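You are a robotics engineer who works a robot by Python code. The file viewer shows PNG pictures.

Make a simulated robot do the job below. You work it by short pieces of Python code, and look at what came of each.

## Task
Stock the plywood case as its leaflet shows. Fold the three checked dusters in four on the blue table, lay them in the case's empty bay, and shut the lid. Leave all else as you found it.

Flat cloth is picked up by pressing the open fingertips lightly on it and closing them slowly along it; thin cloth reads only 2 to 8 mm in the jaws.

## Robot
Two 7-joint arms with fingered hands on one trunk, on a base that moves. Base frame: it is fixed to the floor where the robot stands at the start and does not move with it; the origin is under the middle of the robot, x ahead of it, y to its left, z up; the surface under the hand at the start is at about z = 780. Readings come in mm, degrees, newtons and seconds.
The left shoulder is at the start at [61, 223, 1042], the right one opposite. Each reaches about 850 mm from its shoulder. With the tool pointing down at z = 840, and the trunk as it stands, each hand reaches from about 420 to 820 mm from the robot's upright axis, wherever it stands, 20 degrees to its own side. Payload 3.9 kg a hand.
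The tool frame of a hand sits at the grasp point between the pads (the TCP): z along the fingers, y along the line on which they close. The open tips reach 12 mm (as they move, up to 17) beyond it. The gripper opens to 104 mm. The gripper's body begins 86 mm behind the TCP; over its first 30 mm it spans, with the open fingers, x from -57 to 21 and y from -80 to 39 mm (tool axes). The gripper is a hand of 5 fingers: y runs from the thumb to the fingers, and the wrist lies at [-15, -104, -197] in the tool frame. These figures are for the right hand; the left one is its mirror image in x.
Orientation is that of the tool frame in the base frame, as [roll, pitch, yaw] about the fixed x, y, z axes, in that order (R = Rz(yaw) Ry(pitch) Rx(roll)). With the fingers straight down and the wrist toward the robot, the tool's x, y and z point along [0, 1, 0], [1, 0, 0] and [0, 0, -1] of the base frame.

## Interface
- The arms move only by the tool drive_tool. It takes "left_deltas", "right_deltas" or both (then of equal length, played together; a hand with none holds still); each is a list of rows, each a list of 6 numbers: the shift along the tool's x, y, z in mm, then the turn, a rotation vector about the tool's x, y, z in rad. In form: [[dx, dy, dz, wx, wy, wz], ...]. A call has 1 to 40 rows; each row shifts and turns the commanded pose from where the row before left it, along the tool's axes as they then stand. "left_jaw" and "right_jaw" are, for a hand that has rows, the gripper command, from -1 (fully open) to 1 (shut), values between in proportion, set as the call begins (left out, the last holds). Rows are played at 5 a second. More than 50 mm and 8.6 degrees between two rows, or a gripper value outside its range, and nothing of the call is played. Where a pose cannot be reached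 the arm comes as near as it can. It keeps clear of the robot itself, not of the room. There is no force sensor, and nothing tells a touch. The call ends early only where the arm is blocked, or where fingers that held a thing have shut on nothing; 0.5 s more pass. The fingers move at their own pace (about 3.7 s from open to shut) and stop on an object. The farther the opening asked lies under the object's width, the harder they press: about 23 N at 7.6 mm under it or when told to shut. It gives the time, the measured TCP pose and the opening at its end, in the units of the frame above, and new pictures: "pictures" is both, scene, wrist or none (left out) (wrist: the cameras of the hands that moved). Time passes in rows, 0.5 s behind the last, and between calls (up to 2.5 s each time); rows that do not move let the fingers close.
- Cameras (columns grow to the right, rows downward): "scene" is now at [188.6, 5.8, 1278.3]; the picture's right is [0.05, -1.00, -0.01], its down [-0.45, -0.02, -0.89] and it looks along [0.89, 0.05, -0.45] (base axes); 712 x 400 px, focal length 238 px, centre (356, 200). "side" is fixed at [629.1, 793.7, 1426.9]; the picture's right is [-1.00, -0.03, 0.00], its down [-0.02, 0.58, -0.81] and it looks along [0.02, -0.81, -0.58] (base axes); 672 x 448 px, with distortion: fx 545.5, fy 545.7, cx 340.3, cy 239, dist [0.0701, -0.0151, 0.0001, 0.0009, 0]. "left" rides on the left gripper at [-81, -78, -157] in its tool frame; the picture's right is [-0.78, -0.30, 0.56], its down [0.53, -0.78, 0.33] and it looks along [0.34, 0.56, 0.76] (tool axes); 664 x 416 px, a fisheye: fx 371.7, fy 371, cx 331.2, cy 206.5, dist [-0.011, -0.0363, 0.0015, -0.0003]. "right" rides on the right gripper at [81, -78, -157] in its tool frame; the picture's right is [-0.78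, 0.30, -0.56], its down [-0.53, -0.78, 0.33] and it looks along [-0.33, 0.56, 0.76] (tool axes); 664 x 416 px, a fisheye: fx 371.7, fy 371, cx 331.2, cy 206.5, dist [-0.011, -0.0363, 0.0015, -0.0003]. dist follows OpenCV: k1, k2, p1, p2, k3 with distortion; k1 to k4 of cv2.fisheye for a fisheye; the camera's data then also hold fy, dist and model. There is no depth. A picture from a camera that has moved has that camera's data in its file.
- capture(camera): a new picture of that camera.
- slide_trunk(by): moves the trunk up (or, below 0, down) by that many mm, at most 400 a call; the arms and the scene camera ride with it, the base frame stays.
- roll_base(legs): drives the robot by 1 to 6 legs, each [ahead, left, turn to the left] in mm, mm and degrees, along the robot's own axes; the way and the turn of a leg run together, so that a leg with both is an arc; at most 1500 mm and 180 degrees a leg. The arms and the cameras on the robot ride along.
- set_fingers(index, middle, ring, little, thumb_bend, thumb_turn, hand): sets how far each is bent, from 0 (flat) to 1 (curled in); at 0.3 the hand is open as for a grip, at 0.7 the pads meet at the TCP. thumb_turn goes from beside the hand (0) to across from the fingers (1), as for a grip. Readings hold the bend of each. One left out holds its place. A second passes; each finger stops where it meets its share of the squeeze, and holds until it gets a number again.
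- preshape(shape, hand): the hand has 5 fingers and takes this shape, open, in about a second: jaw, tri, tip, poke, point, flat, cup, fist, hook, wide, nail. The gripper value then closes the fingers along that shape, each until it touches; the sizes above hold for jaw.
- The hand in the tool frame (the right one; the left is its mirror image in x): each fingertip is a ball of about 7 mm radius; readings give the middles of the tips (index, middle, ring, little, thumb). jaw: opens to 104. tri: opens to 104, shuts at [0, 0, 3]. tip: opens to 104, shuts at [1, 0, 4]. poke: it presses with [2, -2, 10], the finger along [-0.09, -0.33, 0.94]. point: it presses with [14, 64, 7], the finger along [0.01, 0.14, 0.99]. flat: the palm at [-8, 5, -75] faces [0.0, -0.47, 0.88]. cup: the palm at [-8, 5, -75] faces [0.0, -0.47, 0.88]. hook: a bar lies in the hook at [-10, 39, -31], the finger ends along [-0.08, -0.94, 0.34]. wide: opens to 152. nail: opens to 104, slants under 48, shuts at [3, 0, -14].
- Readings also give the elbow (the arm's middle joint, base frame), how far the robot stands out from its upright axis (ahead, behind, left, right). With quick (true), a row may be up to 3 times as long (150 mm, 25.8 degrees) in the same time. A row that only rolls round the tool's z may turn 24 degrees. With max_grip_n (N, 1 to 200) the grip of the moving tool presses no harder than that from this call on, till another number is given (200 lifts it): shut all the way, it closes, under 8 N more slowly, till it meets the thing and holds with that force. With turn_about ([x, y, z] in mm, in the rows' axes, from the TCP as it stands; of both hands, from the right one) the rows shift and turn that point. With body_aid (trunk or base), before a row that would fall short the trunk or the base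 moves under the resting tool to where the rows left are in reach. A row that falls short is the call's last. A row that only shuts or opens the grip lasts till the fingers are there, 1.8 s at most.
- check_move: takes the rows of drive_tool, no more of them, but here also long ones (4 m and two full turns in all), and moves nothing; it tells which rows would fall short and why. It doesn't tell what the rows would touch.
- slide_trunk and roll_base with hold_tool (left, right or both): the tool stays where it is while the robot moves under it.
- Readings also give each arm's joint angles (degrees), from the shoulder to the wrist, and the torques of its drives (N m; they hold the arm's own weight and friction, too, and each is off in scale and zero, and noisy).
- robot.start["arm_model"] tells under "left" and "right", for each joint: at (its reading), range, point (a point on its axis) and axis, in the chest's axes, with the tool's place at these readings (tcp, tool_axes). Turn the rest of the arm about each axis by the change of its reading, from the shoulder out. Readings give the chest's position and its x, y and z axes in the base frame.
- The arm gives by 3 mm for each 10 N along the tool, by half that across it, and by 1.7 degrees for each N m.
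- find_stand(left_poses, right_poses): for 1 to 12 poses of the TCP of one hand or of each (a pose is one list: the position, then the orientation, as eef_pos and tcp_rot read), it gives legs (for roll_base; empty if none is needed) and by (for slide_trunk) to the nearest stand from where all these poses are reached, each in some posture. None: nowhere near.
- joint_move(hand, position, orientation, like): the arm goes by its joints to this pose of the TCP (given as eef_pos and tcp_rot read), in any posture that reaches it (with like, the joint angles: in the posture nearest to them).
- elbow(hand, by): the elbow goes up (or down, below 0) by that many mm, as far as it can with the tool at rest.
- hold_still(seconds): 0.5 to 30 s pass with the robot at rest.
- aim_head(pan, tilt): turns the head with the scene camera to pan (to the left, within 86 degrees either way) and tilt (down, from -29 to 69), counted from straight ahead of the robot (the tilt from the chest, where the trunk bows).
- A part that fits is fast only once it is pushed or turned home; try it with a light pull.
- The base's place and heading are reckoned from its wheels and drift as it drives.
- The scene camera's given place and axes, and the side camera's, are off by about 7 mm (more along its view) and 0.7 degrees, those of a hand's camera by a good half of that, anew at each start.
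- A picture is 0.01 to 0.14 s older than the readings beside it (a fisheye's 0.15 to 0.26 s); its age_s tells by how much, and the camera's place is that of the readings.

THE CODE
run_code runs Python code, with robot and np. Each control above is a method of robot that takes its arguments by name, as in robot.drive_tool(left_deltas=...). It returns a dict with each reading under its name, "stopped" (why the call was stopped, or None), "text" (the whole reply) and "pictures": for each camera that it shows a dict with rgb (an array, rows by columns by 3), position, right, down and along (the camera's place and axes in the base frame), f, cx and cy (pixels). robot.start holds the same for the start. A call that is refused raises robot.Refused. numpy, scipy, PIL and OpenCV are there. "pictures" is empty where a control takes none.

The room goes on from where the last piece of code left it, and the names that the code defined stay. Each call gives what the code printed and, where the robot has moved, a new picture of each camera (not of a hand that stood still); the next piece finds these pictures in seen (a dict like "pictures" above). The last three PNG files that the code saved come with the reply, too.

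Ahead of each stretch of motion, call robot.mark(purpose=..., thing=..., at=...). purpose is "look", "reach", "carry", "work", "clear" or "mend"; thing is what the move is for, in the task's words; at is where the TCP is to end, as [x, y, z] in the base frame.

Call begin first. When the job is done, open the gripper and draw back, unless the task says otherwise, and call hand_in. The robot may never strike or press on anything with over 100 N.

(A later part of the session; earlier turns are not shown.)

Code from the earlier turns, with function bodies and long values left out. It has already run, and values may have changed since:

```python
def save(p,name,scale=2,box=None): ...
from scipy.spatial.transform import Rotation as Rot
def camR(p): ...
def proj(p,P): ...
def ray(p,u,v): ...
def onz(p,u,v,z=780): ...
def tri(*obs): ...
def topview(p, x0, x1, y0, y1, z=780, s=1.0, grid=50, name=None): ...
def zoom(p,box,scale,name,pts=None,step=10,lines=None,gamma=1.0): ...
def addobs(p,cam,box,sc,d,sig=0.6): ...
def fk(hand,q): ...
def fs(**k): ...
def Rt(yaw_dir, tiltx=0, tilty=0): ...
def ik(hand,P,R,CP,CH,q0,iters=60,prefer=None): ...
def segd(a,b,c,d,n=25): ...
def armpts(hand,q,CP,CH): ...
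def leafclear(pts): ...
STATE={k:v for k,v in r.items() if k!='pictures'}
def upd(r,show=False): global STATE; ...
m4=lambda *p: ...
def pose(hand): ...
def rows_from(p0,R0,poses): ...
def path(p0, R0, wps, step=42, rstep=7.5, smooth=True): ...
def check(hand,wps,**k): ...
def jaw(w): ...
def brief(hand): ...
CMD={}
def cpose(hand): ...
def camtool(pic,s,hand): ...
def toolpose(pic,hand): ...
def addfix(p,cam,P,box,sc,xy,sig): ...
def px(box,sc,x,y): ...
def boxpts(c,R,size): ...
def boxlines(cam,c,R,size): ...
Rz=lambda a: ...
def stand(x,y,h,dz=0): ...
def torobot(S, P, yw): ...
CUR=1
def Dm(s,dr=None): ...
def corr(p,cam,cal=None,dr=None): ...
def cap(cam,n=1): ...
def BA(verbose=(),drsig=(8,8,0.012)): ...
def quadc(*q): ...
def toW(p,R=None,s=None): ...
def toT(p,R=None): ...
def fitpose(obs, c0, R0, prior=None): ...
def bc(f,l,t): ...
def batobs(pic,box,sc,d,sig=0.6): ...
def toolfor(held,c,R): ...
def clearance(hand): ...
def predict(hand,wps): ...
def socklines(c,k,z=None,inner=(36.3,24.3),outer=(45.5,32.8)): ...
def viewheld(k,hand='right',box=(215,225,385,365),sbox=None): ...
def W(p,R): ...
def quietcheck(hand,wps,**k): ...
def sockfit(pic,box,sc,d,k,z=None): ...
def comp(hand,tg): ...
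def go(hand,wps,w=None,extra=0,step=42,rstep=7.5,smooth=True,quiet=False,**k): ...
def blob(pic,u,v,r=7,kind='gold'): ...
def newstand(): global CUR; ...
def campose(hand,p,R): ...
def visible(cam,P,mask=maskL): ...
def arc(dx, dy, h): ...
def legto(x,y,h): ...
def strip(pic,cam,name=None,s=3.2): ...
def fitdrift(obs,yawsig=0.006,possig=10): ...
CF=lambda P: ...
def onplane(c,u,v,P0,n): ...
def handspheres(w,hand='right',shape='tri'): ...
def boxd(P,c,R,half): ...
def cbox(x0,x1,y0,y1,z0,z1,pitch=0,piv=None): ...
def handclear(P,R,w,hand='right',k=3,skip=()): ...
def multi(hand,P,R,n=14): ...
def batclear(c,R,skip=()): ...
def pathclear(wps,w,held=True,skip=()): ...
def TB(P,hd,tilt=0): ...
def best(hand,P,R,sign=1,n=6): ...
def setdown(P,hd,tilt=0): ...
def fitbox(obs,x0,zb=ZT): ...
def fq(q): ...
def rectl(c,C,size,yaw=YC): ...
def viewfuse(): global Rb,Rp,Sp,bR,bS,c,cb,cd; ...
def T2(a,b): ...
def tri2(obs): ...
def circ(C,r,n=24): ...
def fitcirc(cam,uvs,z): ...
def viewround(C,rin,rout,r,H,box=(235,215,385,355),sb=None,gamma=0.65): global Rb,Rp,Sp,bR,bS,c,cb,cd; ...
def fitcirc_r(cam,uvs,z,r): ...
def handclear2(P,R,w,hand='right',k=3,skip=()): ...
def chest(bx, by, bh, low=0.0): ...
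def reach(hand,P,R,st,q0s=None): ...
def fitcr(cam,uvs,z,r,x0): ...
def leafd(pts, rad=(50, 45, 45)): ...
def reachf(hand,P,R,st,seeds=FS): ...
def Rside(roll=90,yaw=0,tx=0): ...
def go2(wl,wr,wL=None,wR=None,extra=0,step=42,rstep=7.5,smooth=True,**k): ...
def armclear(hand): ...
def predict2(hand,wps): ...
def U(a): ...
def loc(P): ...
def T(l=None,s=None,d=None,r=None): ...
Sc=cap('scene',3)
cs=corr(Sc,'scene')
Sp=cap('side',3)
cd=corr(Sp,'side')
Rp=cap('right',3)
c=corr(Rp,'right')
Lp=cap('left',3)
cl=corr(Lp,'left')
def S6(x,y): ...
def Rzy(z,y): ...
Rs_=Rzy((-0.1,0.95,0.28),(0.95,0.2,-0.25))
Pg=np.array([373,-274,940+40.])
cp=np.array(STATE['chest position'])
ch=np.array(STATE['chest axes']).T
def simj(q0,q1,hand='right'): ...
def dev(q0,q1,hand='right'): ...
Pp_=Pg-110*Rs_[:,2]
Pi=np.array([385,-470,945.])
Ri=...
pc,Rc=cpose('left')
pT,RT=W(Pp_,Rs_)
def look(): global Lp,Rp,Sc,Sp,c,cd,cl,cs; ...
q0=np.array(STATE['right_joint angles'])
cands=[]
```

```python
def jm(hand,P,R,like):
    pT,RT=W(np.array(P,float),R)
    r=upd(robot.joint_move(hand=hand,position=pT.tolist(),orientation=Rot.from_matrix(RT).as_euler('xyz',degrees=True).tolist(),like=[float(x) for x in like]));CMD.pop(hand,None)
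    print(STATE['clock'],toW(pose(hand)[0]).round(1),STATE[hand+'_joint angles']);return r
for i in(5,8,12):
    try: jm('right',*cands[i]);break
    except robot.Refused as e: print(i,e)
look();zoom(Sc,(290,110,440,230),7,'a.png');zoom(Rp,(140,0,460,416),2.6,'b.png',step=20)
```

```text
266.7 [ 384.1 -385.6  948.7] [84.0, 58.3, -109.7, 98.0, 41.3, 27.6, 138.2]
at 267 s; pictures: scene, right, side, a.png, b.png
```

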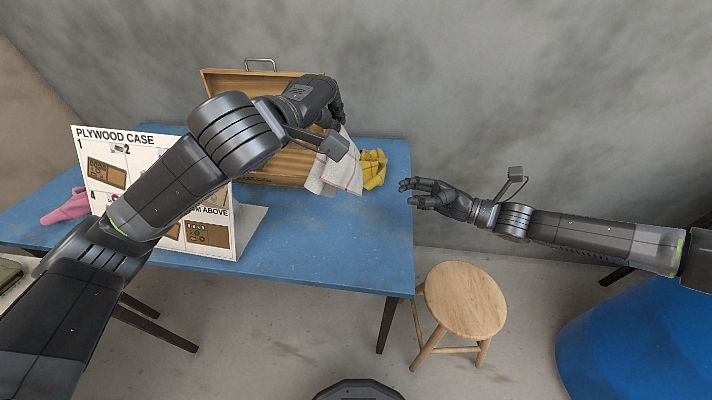

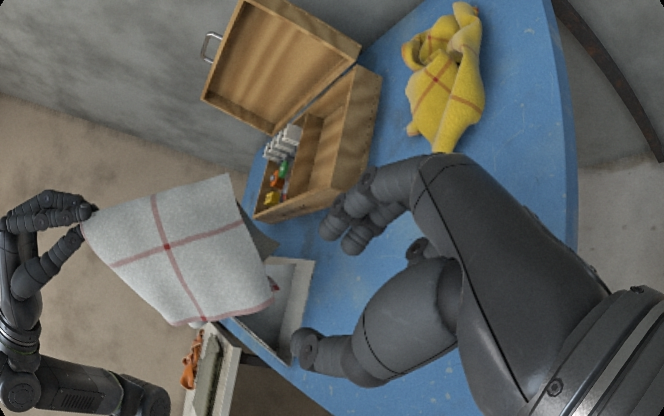

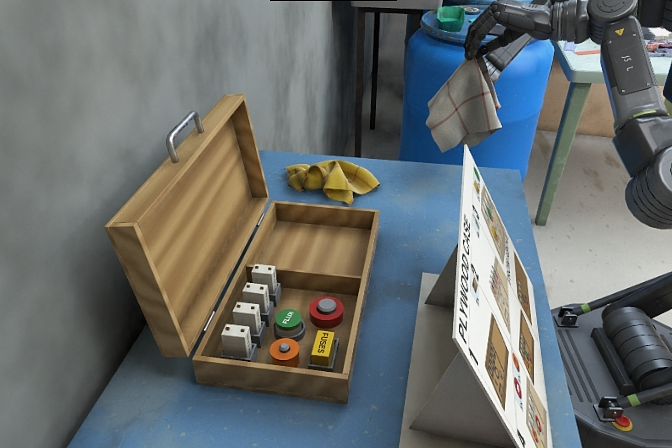

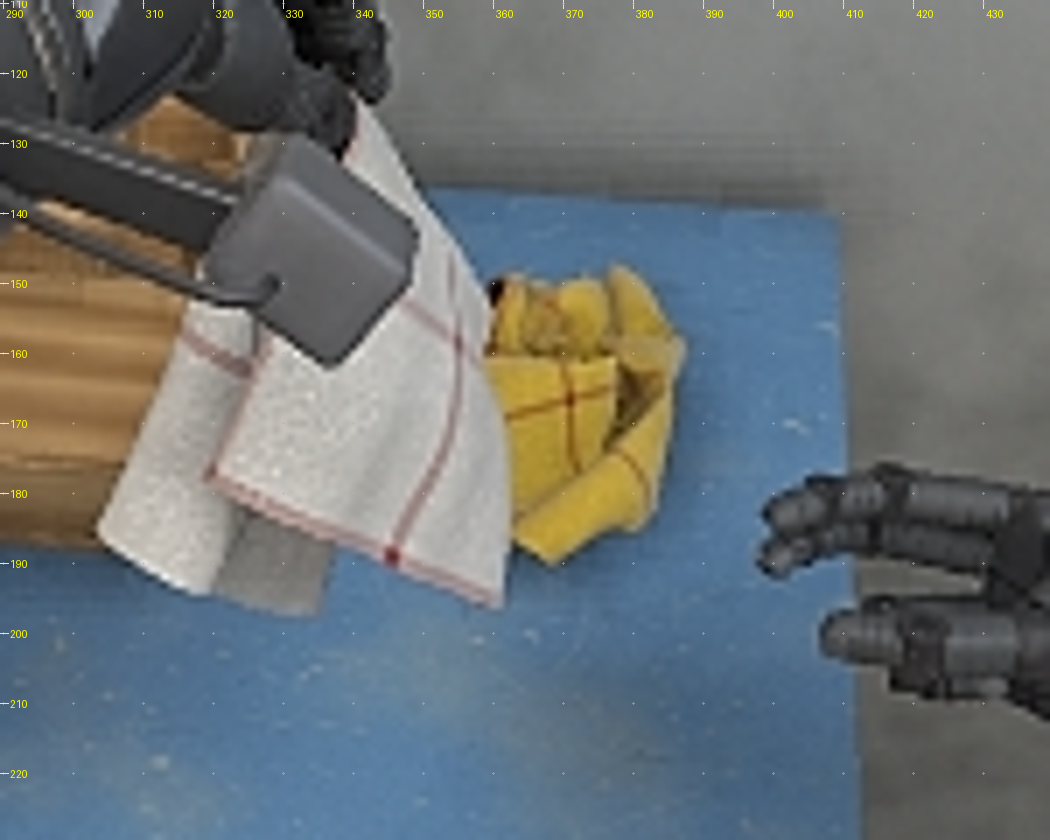

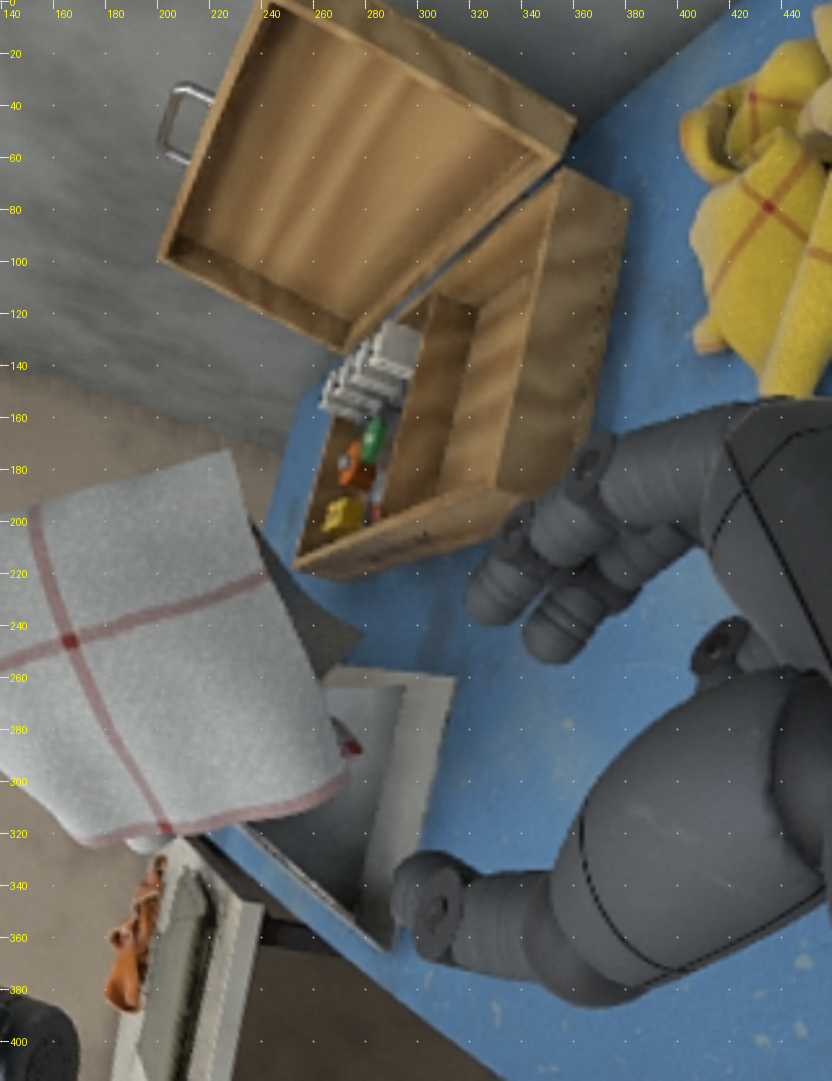

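```python
def S7(x,y,b=(290,110),s=7): return (cs,*px(b,s,x,y))
def R26(x,y): return (c,*px((140,0),2.6,x,y))
B_=tri(S7(503,607),R26(348,778));d3=tri(S7(393,556),R26(167,829));X=tri(S7(458,342),R26(70,641));print(B_,d3,X)
print(np.linalg.norm(B_[0]-d3[0]),np.linalg.norm(X[0]-d3[0]))
zoom(Rp,(70,150,310,350),4.5,'a.png');zoom(Lp,(310,250,570,416),4.2,'b.png')
E=R26(268,576)
for d in(200,220,240,260): P=c['position']+d*np.array(ray(c,*E[1:])).ravel();print(P.round(),np.linalg.norm(P-B_[0]).round(),np.linalg.norm(P-X[0]).round(),proj(cs,P).round(1))
```

```text
(array([ 382.6, -281.2,  941.3]), [[-0.1, -0.4], [0.6, 0.9]]) (array([ 357. , -247.6,  987.8]), [[0.0, 0.1], [-0.1, -0.2]]) (array([ 403.8, -267.6, 1032. ]), [[0.0, -0.1], [0.1, 0.2]])
62.82173190863175 67.40830809329074
[ 409. -372.  998.] 110.0 110.0 [[402.1 169. ]]
[ 415. -353.  994.] 95.0 94.0 [[393.1 168.8]]
[ 421. -334.  990.] 82.0 80.0 [[384.4 168.5]]
[ 427. -315.  986.] 72.0 70.0 [[375.9 168.3]]
at 267 s; pictures: a.png, b.png
```

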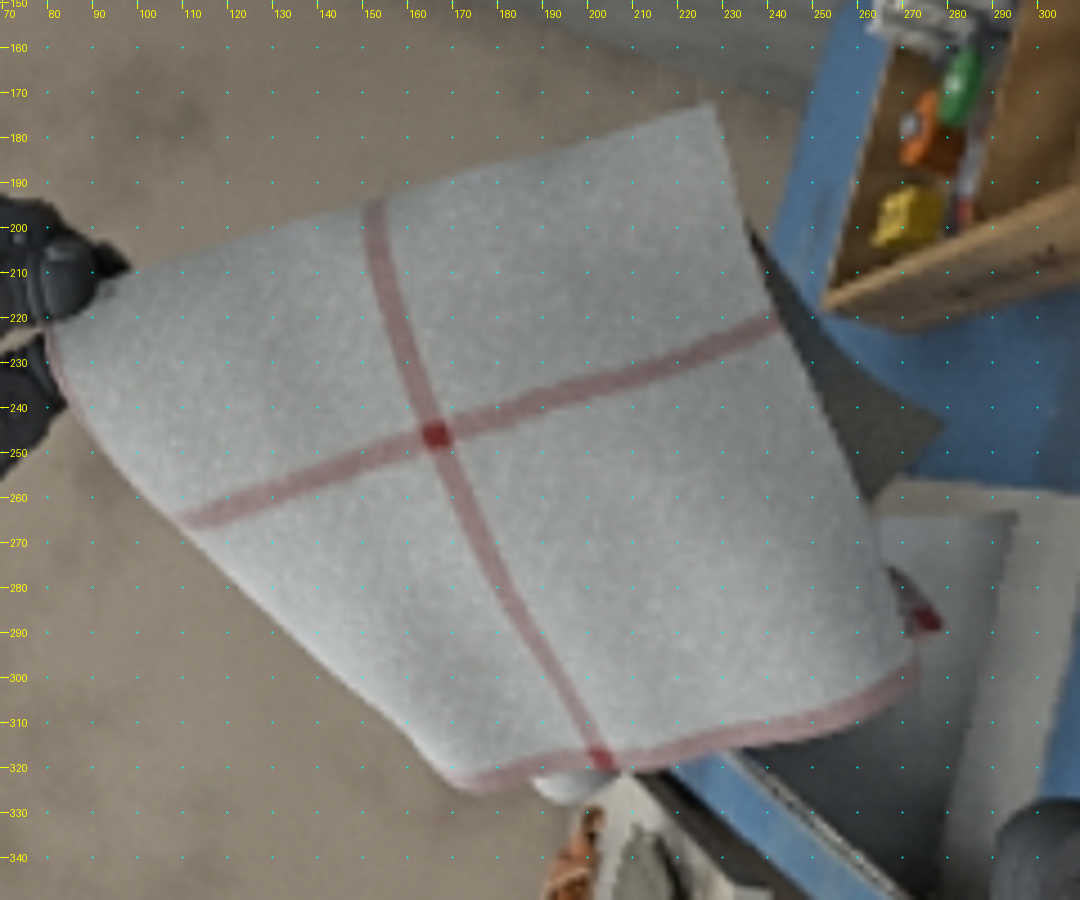

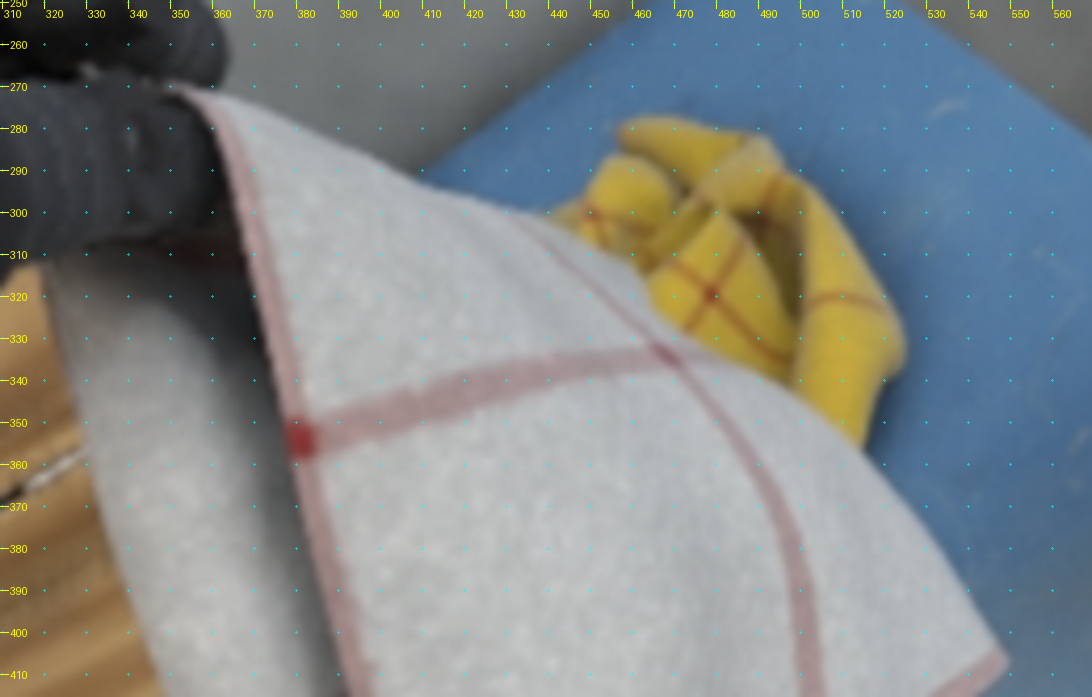

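```python
pl,Rl=toW(*cpose('left'))
Rs_=Rzy((np.cos(np.radians(104)),np.sin(np.radians(104)),0.12),(0.95,0.3,-0.3))
wl=[W(np.array([435,-232,pl[2]+15]),Rz(-45)@Rl)];wr=[W(np.array([405,-345,965.]),Rs_)]
predict2('left',wl);print(go2(wl,wr,check=True))
go2(wl,wr,rstep=5,extra=5,wR=44)
look();zoom(Sc,(290,110,440,230),7,'a.png');zoom(Rp,(110,130,400,400),3.8,'b.png',step=20)
```

```text
left ok True arm-leaf 135 margin 24 hand ('leaf', 140.2) q [ 76.  36. -46.  91. 102. -49. -25.]
every row is in reach
left t 269.8 W [ 433.7 -231.  1125.4] w 0.0 rows 15 err [-1.3  1.   0.4] [-0.3  0.1  0.1] q [ 74  35 -44  92 100 -51 -24]
right t 269.8 W [ 404.9 -343.5  965.4] w 44.2 rows 15 err [-0.   1.5  0.4] [ 0.  -0.2  0.2] q [  91   48 -116   89   36   35  152]
at 270 s; pictures: scene, right, left, side, a.png, b.png
```

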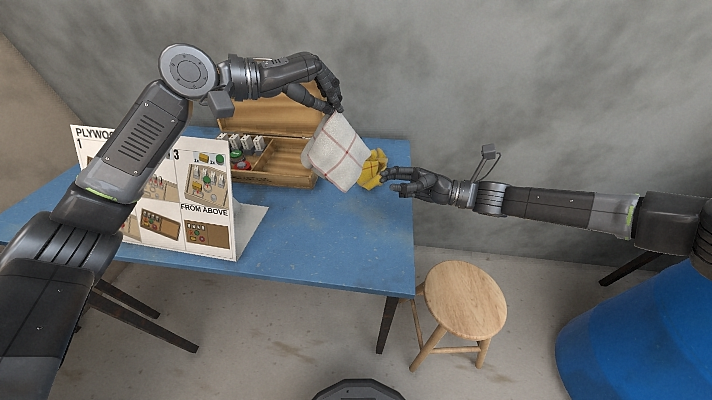

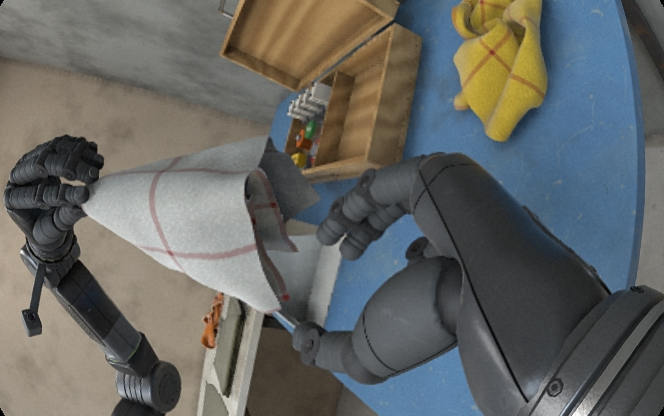

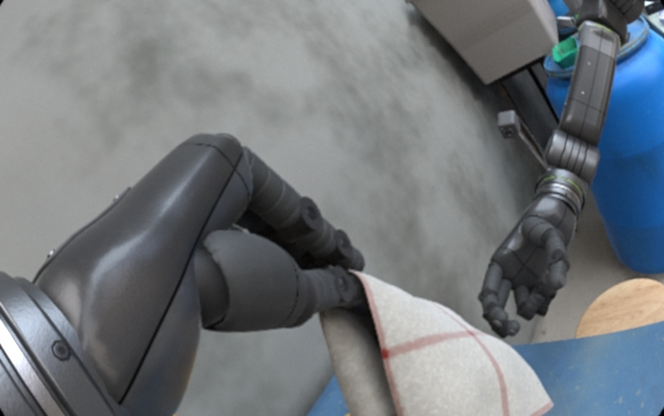

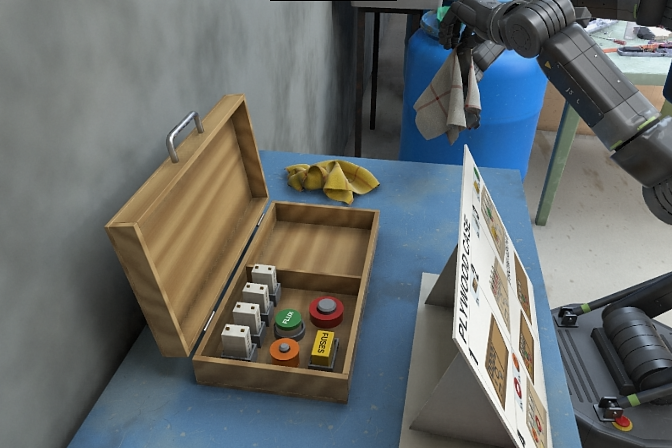

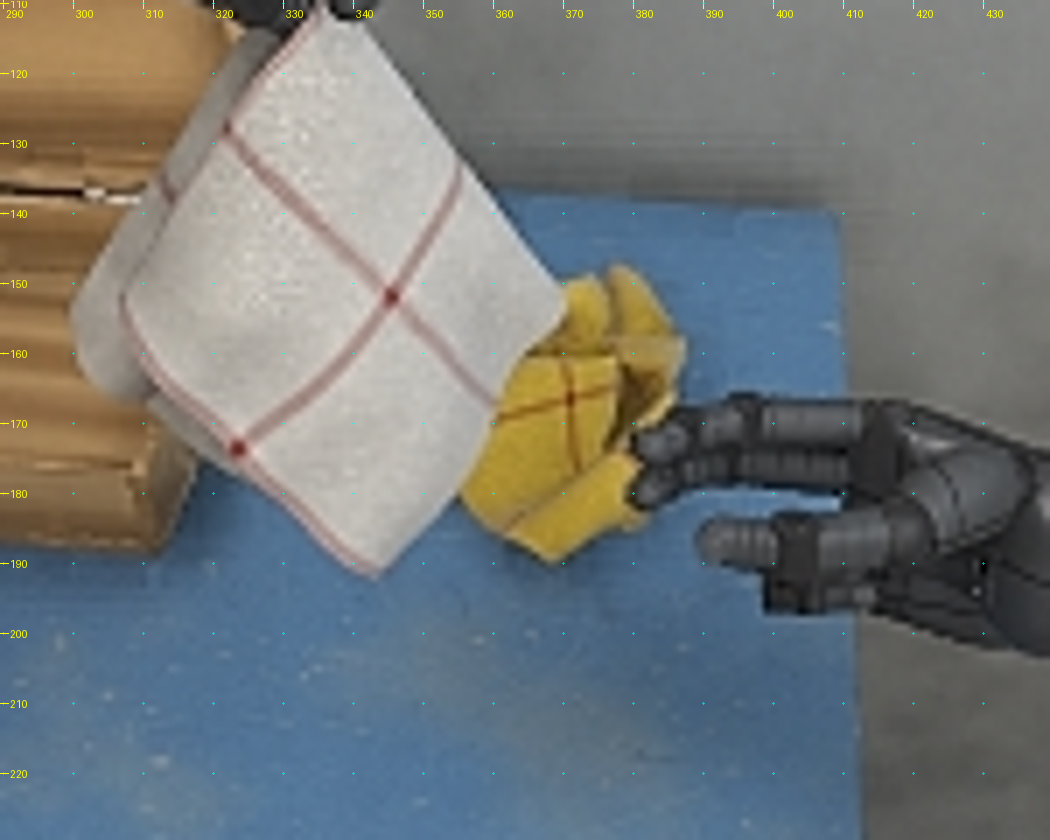

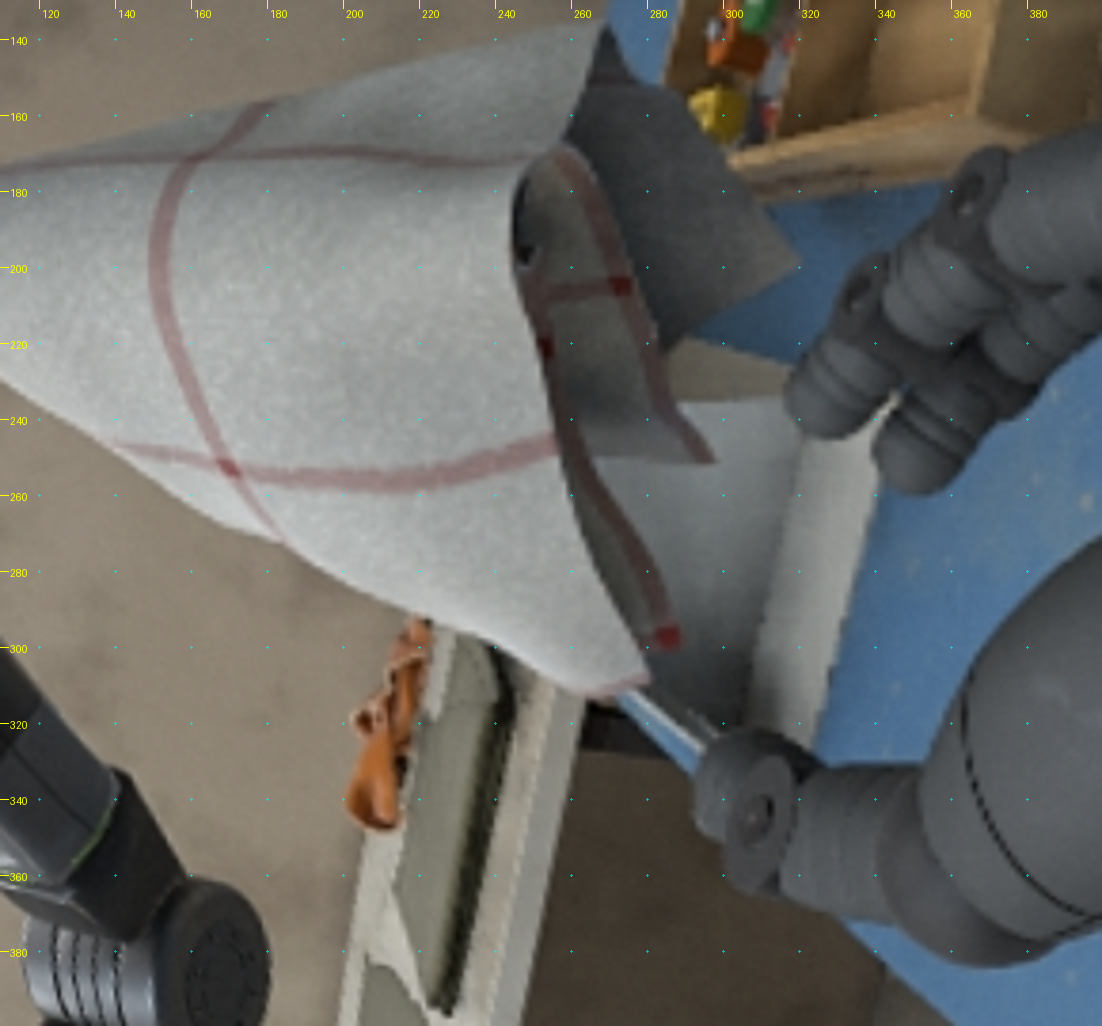

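```python
zoom(Sp,(405,35,495,150),9,'a.png',gamma=0.8);zoom(Rp,(230,160,330,330),6.5,'b.png',gamma=0.7)
def R38(x,y): return (c,*px((110,130),3.8,x,y))
B_=tri(S7(377,579),R38(648,680));X=tri(S7(392,297),R38(229,467));E=tri(S7(497,412),R38(556,443));print(B_,X,E)
print(np.linalg.norm(B_[0]-E[0]),np.linalg.norm(X[0]-E[0]))
for d in(230,250,270,290): P=c['position']+d*np.array(ray(c,*R38(667,637)[1:])).ravel();print(P.round(),proj(cs,P).round(1),proj(cd,P).round(1))
print(np.linalg.norm(B_[0]-c['position']))
```

```text
(array([ 381.3, -240.1,  954.3]), [[0.0, 0.1], [-0.1, -0.2]]) (array([ 406.1, -248. , 1046.7]), [[-0.0, -0.3], [0.5, 0.6]]) (array([ 422.1, -279.2,  991.3]), [[-0.1, -0.4], [1.0, 1.1]])
67.54591031291237 65.56370947406812
[ 393. -305.  974.] [[372.  181.9]] [[464.9 107.8]]
[ 393. -286.  968.] [[363.6 184.4]] [[466.2 114.4]]
[ 392. -267.  961.] [[355.2 186.8]] [[467.5 121.2]]
[ 391. -248.  954.] [[347.  189.2]] [[468.9 128.1]]
298.1217527753137
at 270 s; pictures: a.png, b.png
```

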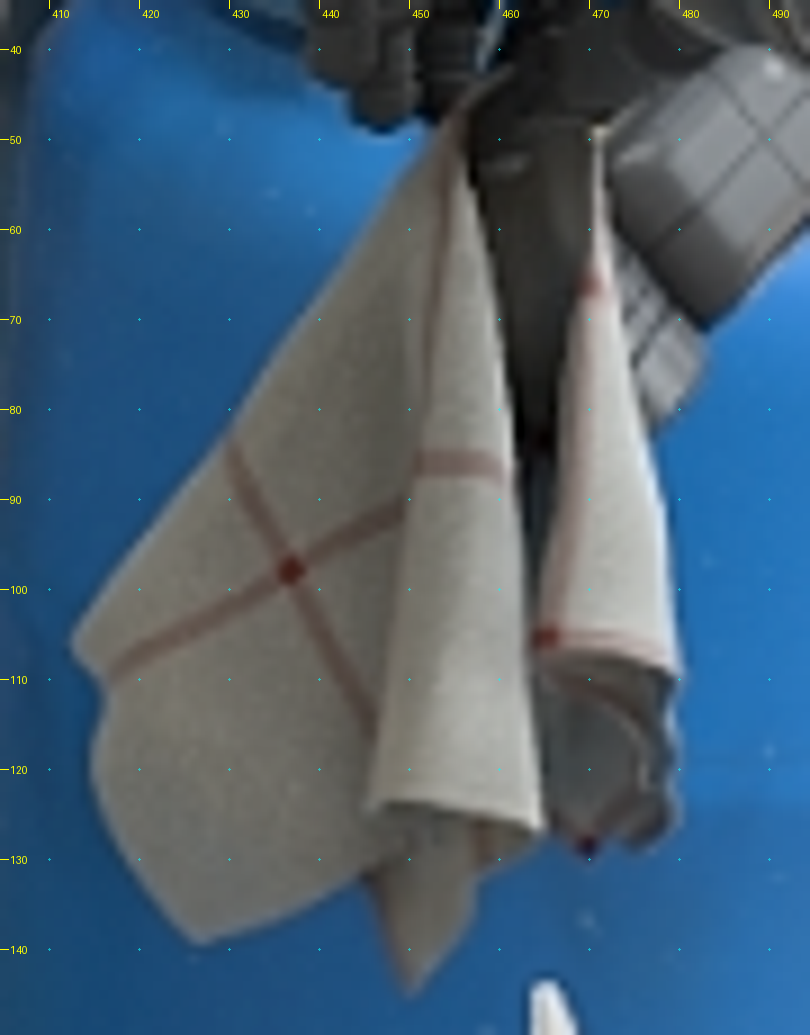

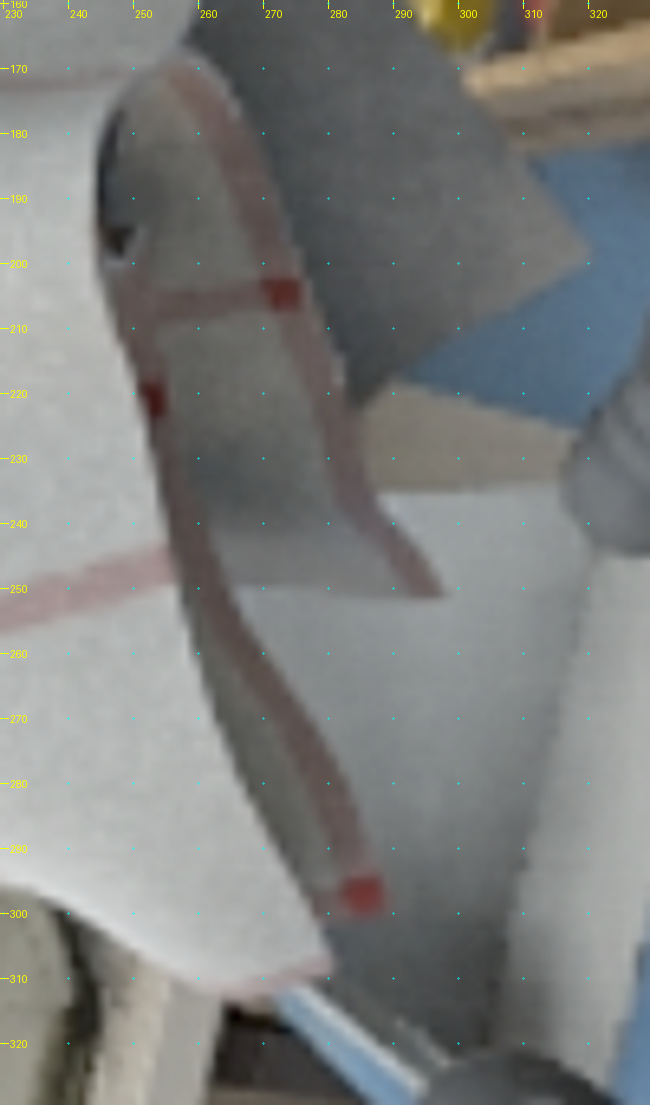

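```python
Pc=np.array([388.6,-240.2,977.]);Rs_=Rzy((np.cos(np.radians(108)),np.sin(np.radians(108)),0.12),(0.92,0.36,-0.28));Pg=Pc-2*Rs_[:,2]
wr=[W(Pg-62*U(122)+[0,0,-9],Rs_),W(Pg-25*U(122)+[0,0,-4],Rs_)+(20,),W(Pg,Rs_)+(13,)]
qc=quietcheck('right',wr);print(qc)
if 'every' in qc:
    go('right',wr,extra=3)
    look();zoom(Sc,(300,140,400,215),10,'a.png');zoom(Rp,(240,190,420,370),5.5,'b.png',gamma=0.8)
```

```text
every row is in reach
right t 272.1 W [ 389.  -240.6  977.1] [-67.1, -72.3, -6.4] w 44.2 rows 9 err [-0.1  1.5  0.3] [-0.1 -0.   0.3] q [  88   38 -109   91   39   25  148]
at 273 s; pictures: scene, right, side, a.png, b.png
```

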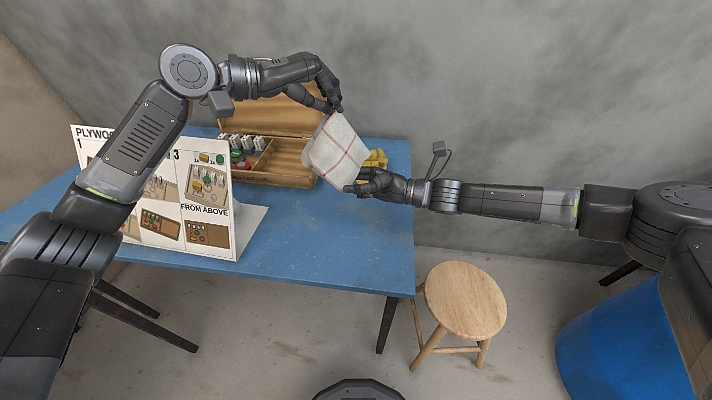

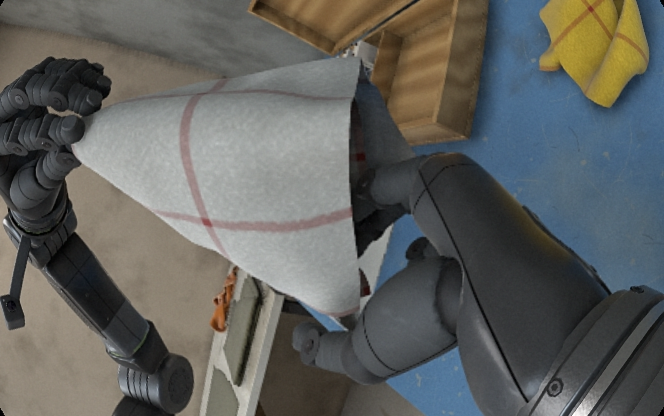

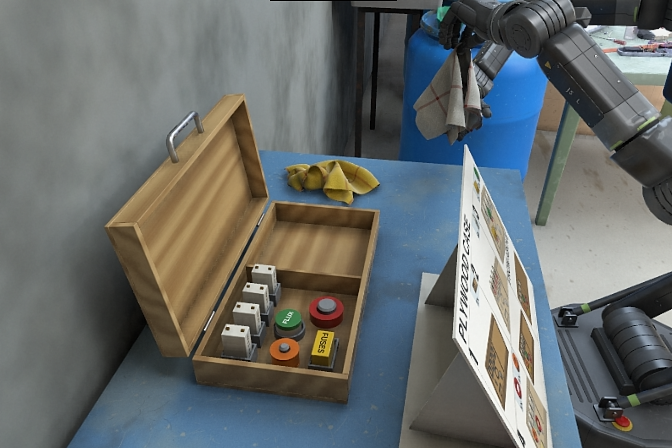

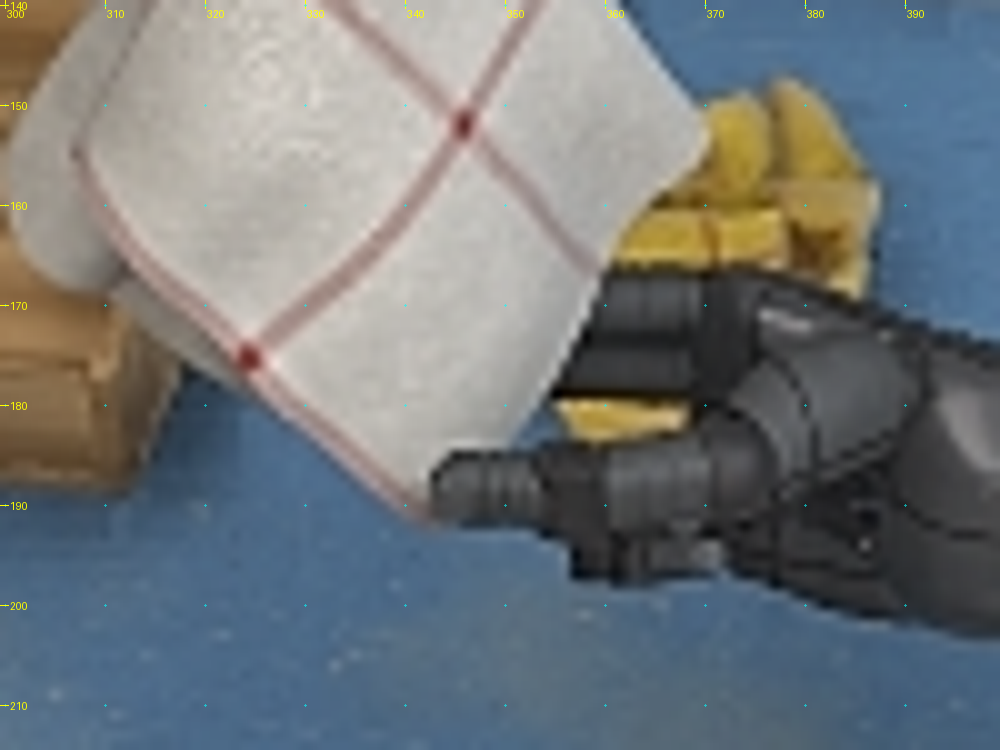

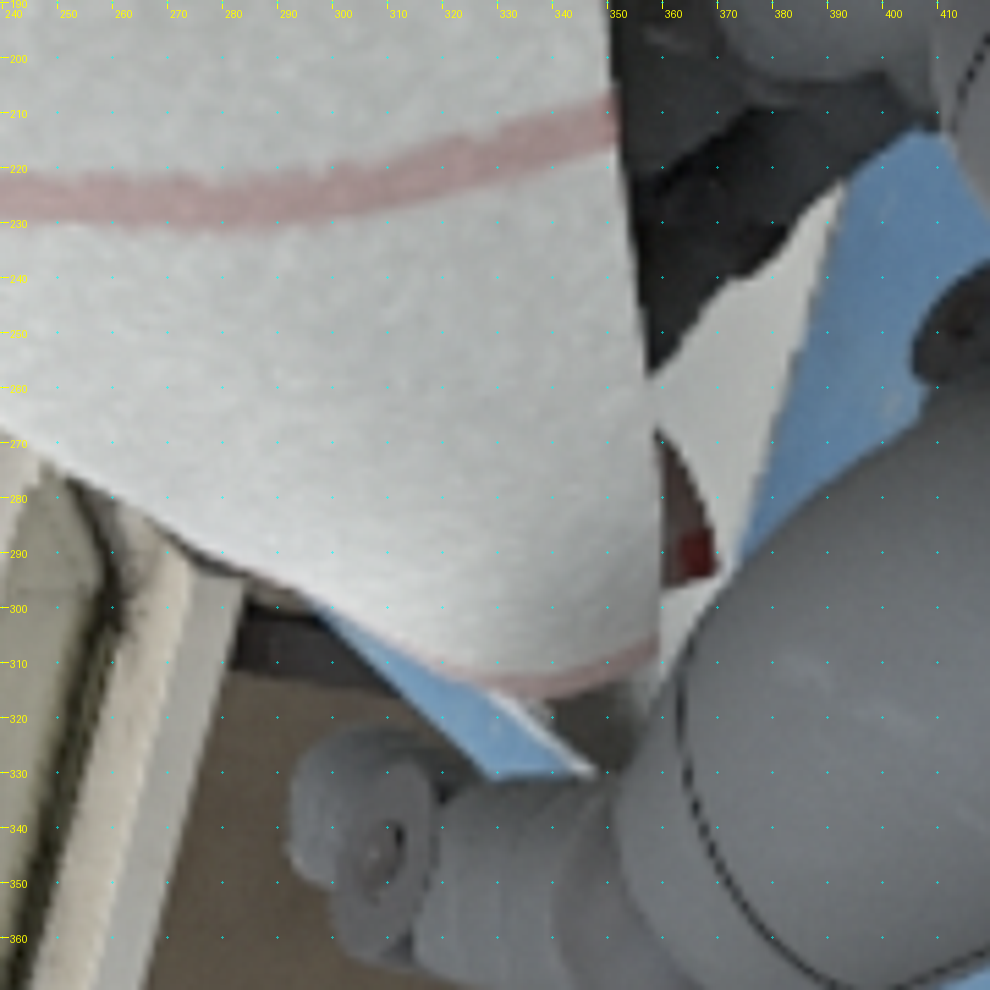

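```python
print(tri((c,366.3,290.2),(cd,470,128.5)))
print('B_',tri((c,359,308),S7(425,523,(300,140),10)))
zoom(Sp,(450,85,500,145),16,'a.png',gamma=0.6);zoom(Rp,(320,40,430,250),5,'b.png',gamma=0.55)
pw,Rw=toW(*pose('right'));T_=np.array(STATE['right_fingertips'])[[0,1,4]]@Rw.T+pw;print(T_.round(),proj(cd,T_).round(1))
zoom(Lp,(380,280,600,416),5,'c.png',gamma=0.8)
```

```text
(array([ 390.1, -243.6,  955.7]), [[-0.1, 0.3], [-0.1, 0.0]])
B_ (array([ 380.2, -237.2,  955.4]), [[-1.6, -1.8], [0.3, 0.5]])
[[ 416. -228.  978.]
 [ 412. -227.  961.]
 [ 361. -247.  986.]] [[459.6 121.1]
 [460.6 129.5]
 [486.5 113.7]]
at 273 s; pictures: a.png, b.png, c.png
```

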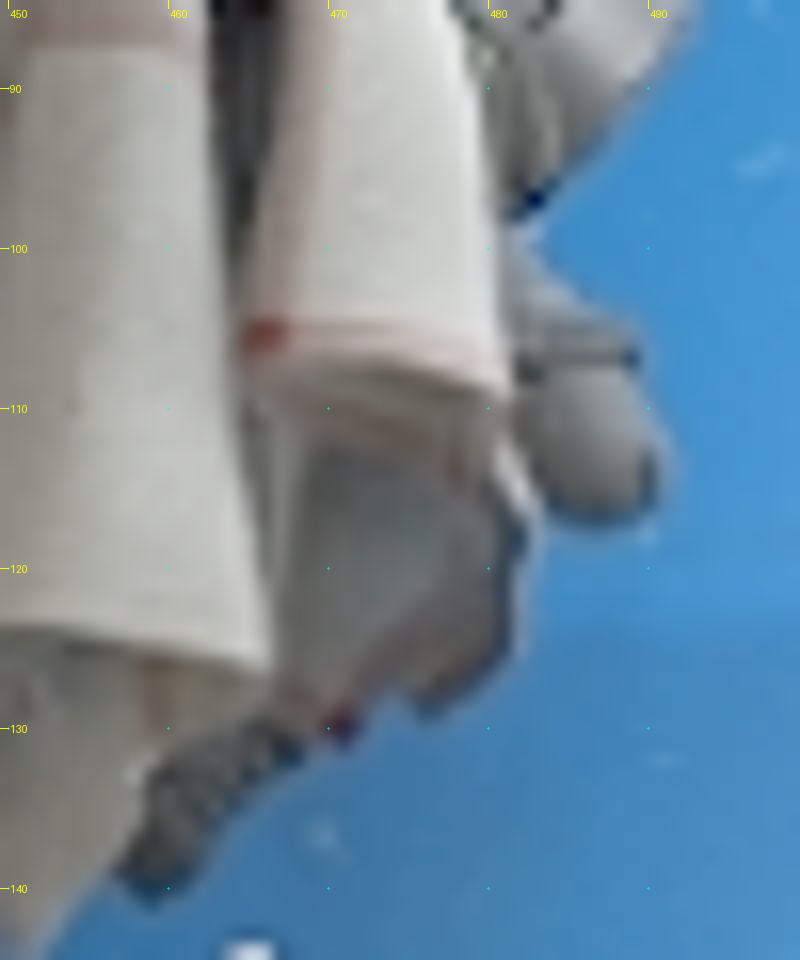

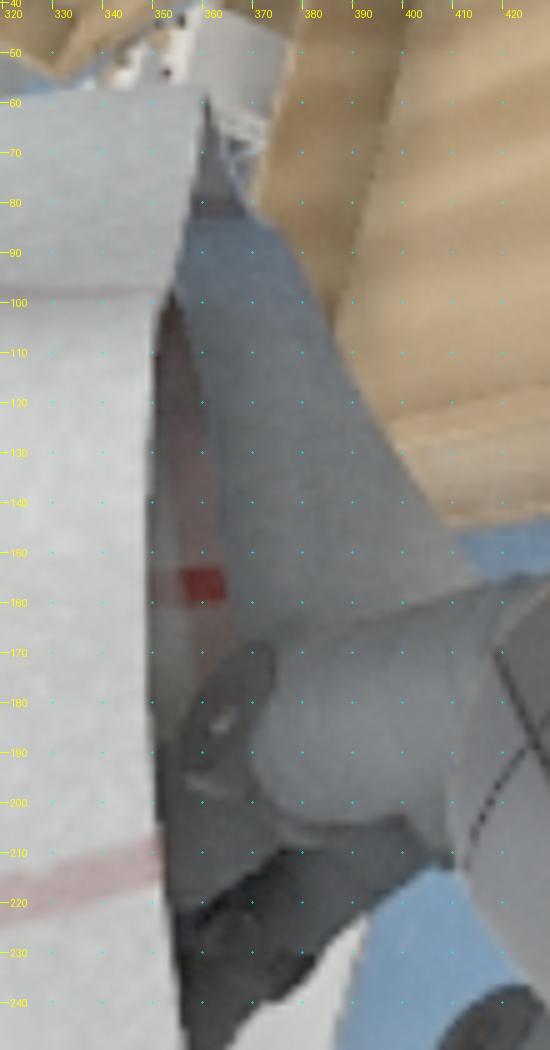

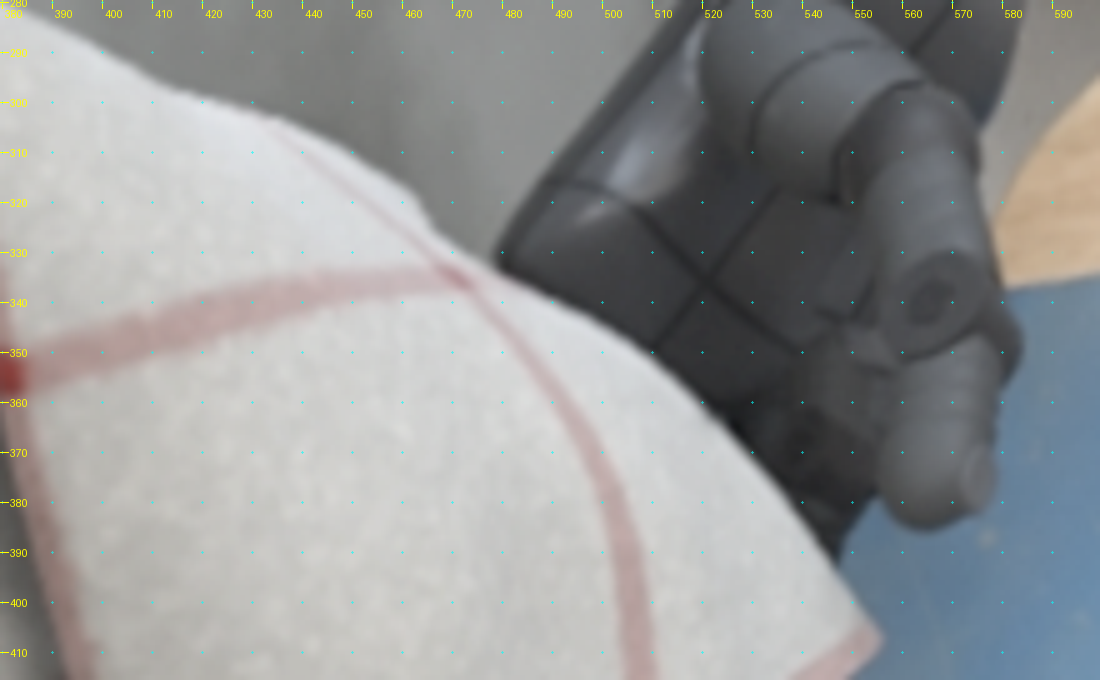

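```python
Ad=np.array([390.1,-243.6,955.7]);PL=toW(pose('left')[0])
Rs0=Rzy((np.cos(np.radians(104)),np.sin(np.radians(104)),0.12),(0.95,0.3,-0.3))
cprev=campose('right',*W(np.array([404.9,-343.5,965.4]),Rs0));cprev['stand']=CUR;cprev=corr(cprev,'right');print(proj(cprev,Ad),proj(cprev,np.array([422.1,-279.2,991.3])))
for uv in[(253,221),(259,245),(268,262),(279,280)]:
    d_=np.array(ray(cprev,*uv)).ravel();print(uv)
    for d in(255,270,285,300,315): P=cprev['position']+d*d_;print('  ',P.round(),'A',round(np.linalg.norm(P-Ad)),'pinch',round(np.linalg.norm(P-PL)),'behind face',round((P-[381.3,-240.1,954.3])@[0.77,0.58,-0.24]),proj(c,P).round())
print(np.linalg.norm(Ad-PL),np.linalg.norm(np.array([381.3,-240.1,954.3])-PL))
```

```text
[[281.69838611 297.42327875]] [[257.01517845 246.44817583]]
(253, 221)
   [ 439. -275.  997.] A 71 pinch 136 behind face 14 [[345. 175.]]
   [ 441. -260.  994.] A 66 pinch 135 behind face 25 [[338. 177.]]
   [ 443. -246.  991.] A 64 pinch 136 behind face 36 [[332. 178.]]
   [ 446. -231.  987.] A 65 pinch 138 behind face 47 [[326. 180.]]
   [ 448. -217.  984.] A 70 pinch 142 behind face 57 [[322. 181.]]
(259, 245)
   [ 424. -275.  989.] A 57 pinch 144 behind face 4 [[353. 212.]]
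   [ 425. -260.  986.] A 49 pinch 143 behind face 15 [[345. 213.]]
   [ 426. -246.  982.] A 45 pinch 144 behind face 25 [[339. 214.]]
   [ 428. -231.  979.] A 46 pinch 147 behind face 35 [[334. 215.]]
   [ 429. -217.  975.] A 51 pinch 151 behind face 45 [[329. 215.]]
(268, 262)
   [ 414. -276.  981.] A 47 pinch 153 behind face -2 [[366. 239.]]
   [ 414. -262.  977.] A 37 pinch 153 behind face 7 [[358. 239.]]
   [ 415. -247.  973.] A 31 pinch 154 behind face 17 [[351. 239.]]
   [ 416. -233.  969.] A 31 pinch 157 behind face 27 [[346. 239.]]
   [ 417. -218.  965.] A 38 pinch 162 behind face 37 [[341. 239.]]
(279, 280)
   [ 403. -279.  972.] A 41 pinch 164 behind face -10 [[381. 267.]]
   [ 403. -264.  967.] A 27 pinch 165 behind face 0 [[373. 266.]]
   [ 403. -250.  962.] A 16 pinch 167 behind face 9 [[366. 266.]]
   [ 403. -236.  958.] A 16 pinch 170 behind face 19 [[361. 265.]]
   [ 403. -221.  953.] A 26 pinch 175 behind face 28 [[356. 265.]]
175.5844017169575 179.08740621184532
at 273 s; pictures: none, as the robot has not moved
```

```python
robot.mark(purpose='mend',thing='white duster',at=Pc.tolist())
pw,Rw=toW(*pose('right'));nf=np.array([0.77,0.58,-0.24]);fd=np.array([-0.6,0.8,0.])
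go('right',[W(pw-62*U(118)+[0,0,-3],Rs_)+(22,)])
def tcpfor(F,w): return F-(w/2+7)*Rs_[:,1]-4*Rs_[:,2]
F1=np.array([408.6,-266,979])+9.5*nf;F0=F1-26*fd;F2=Pc+9*nf+[0,0,1]
go('right',[W(tcpfor(F0,24),Rs_)+(8,)],w=24,extra=2)
go('right',[W(tcpfor(F1,24),Rs_)+(13,),W(tcpfor(F2,24),Rs_)+(11,)],extra=3,smooth=False)
look();zoom(Sp,(450,85,500,145),14,'a.png',gamma=0.6);zoom(Rp,(240,150,420,370),4.5,'b.png',gamma=0.7)
```

```text
right t 273.7 W [ 418.6 -294.5  974. ] [-67.4, -72.3, -6.1] w 44.2 rows 3 err [ 0.5  0.8 -0.1] [-0.1 -0.1  0.3] q [  91   40 -114   83   35   36  155]
right t 275.2 W [ 415.9 -289.4  982.1] [-67.0, -72.4, -6.5] w 23.2 rows 4 err [0.4 1.9 0.6] [-0.1 -0.   0.2] q [  92   40 -114   84   35   34  155]
right t 276.8 W [ 379.7 -243.9  981. ] [-67.1, -72.3, -6.4] w 22.8 rows 8 err [0.1 1.1 0.4] [-0.1 -0.   0.3] q [  88   39 -109   94   41   24  146]
at 277 s; pictures: scene, right, side, a.png, b.png
```

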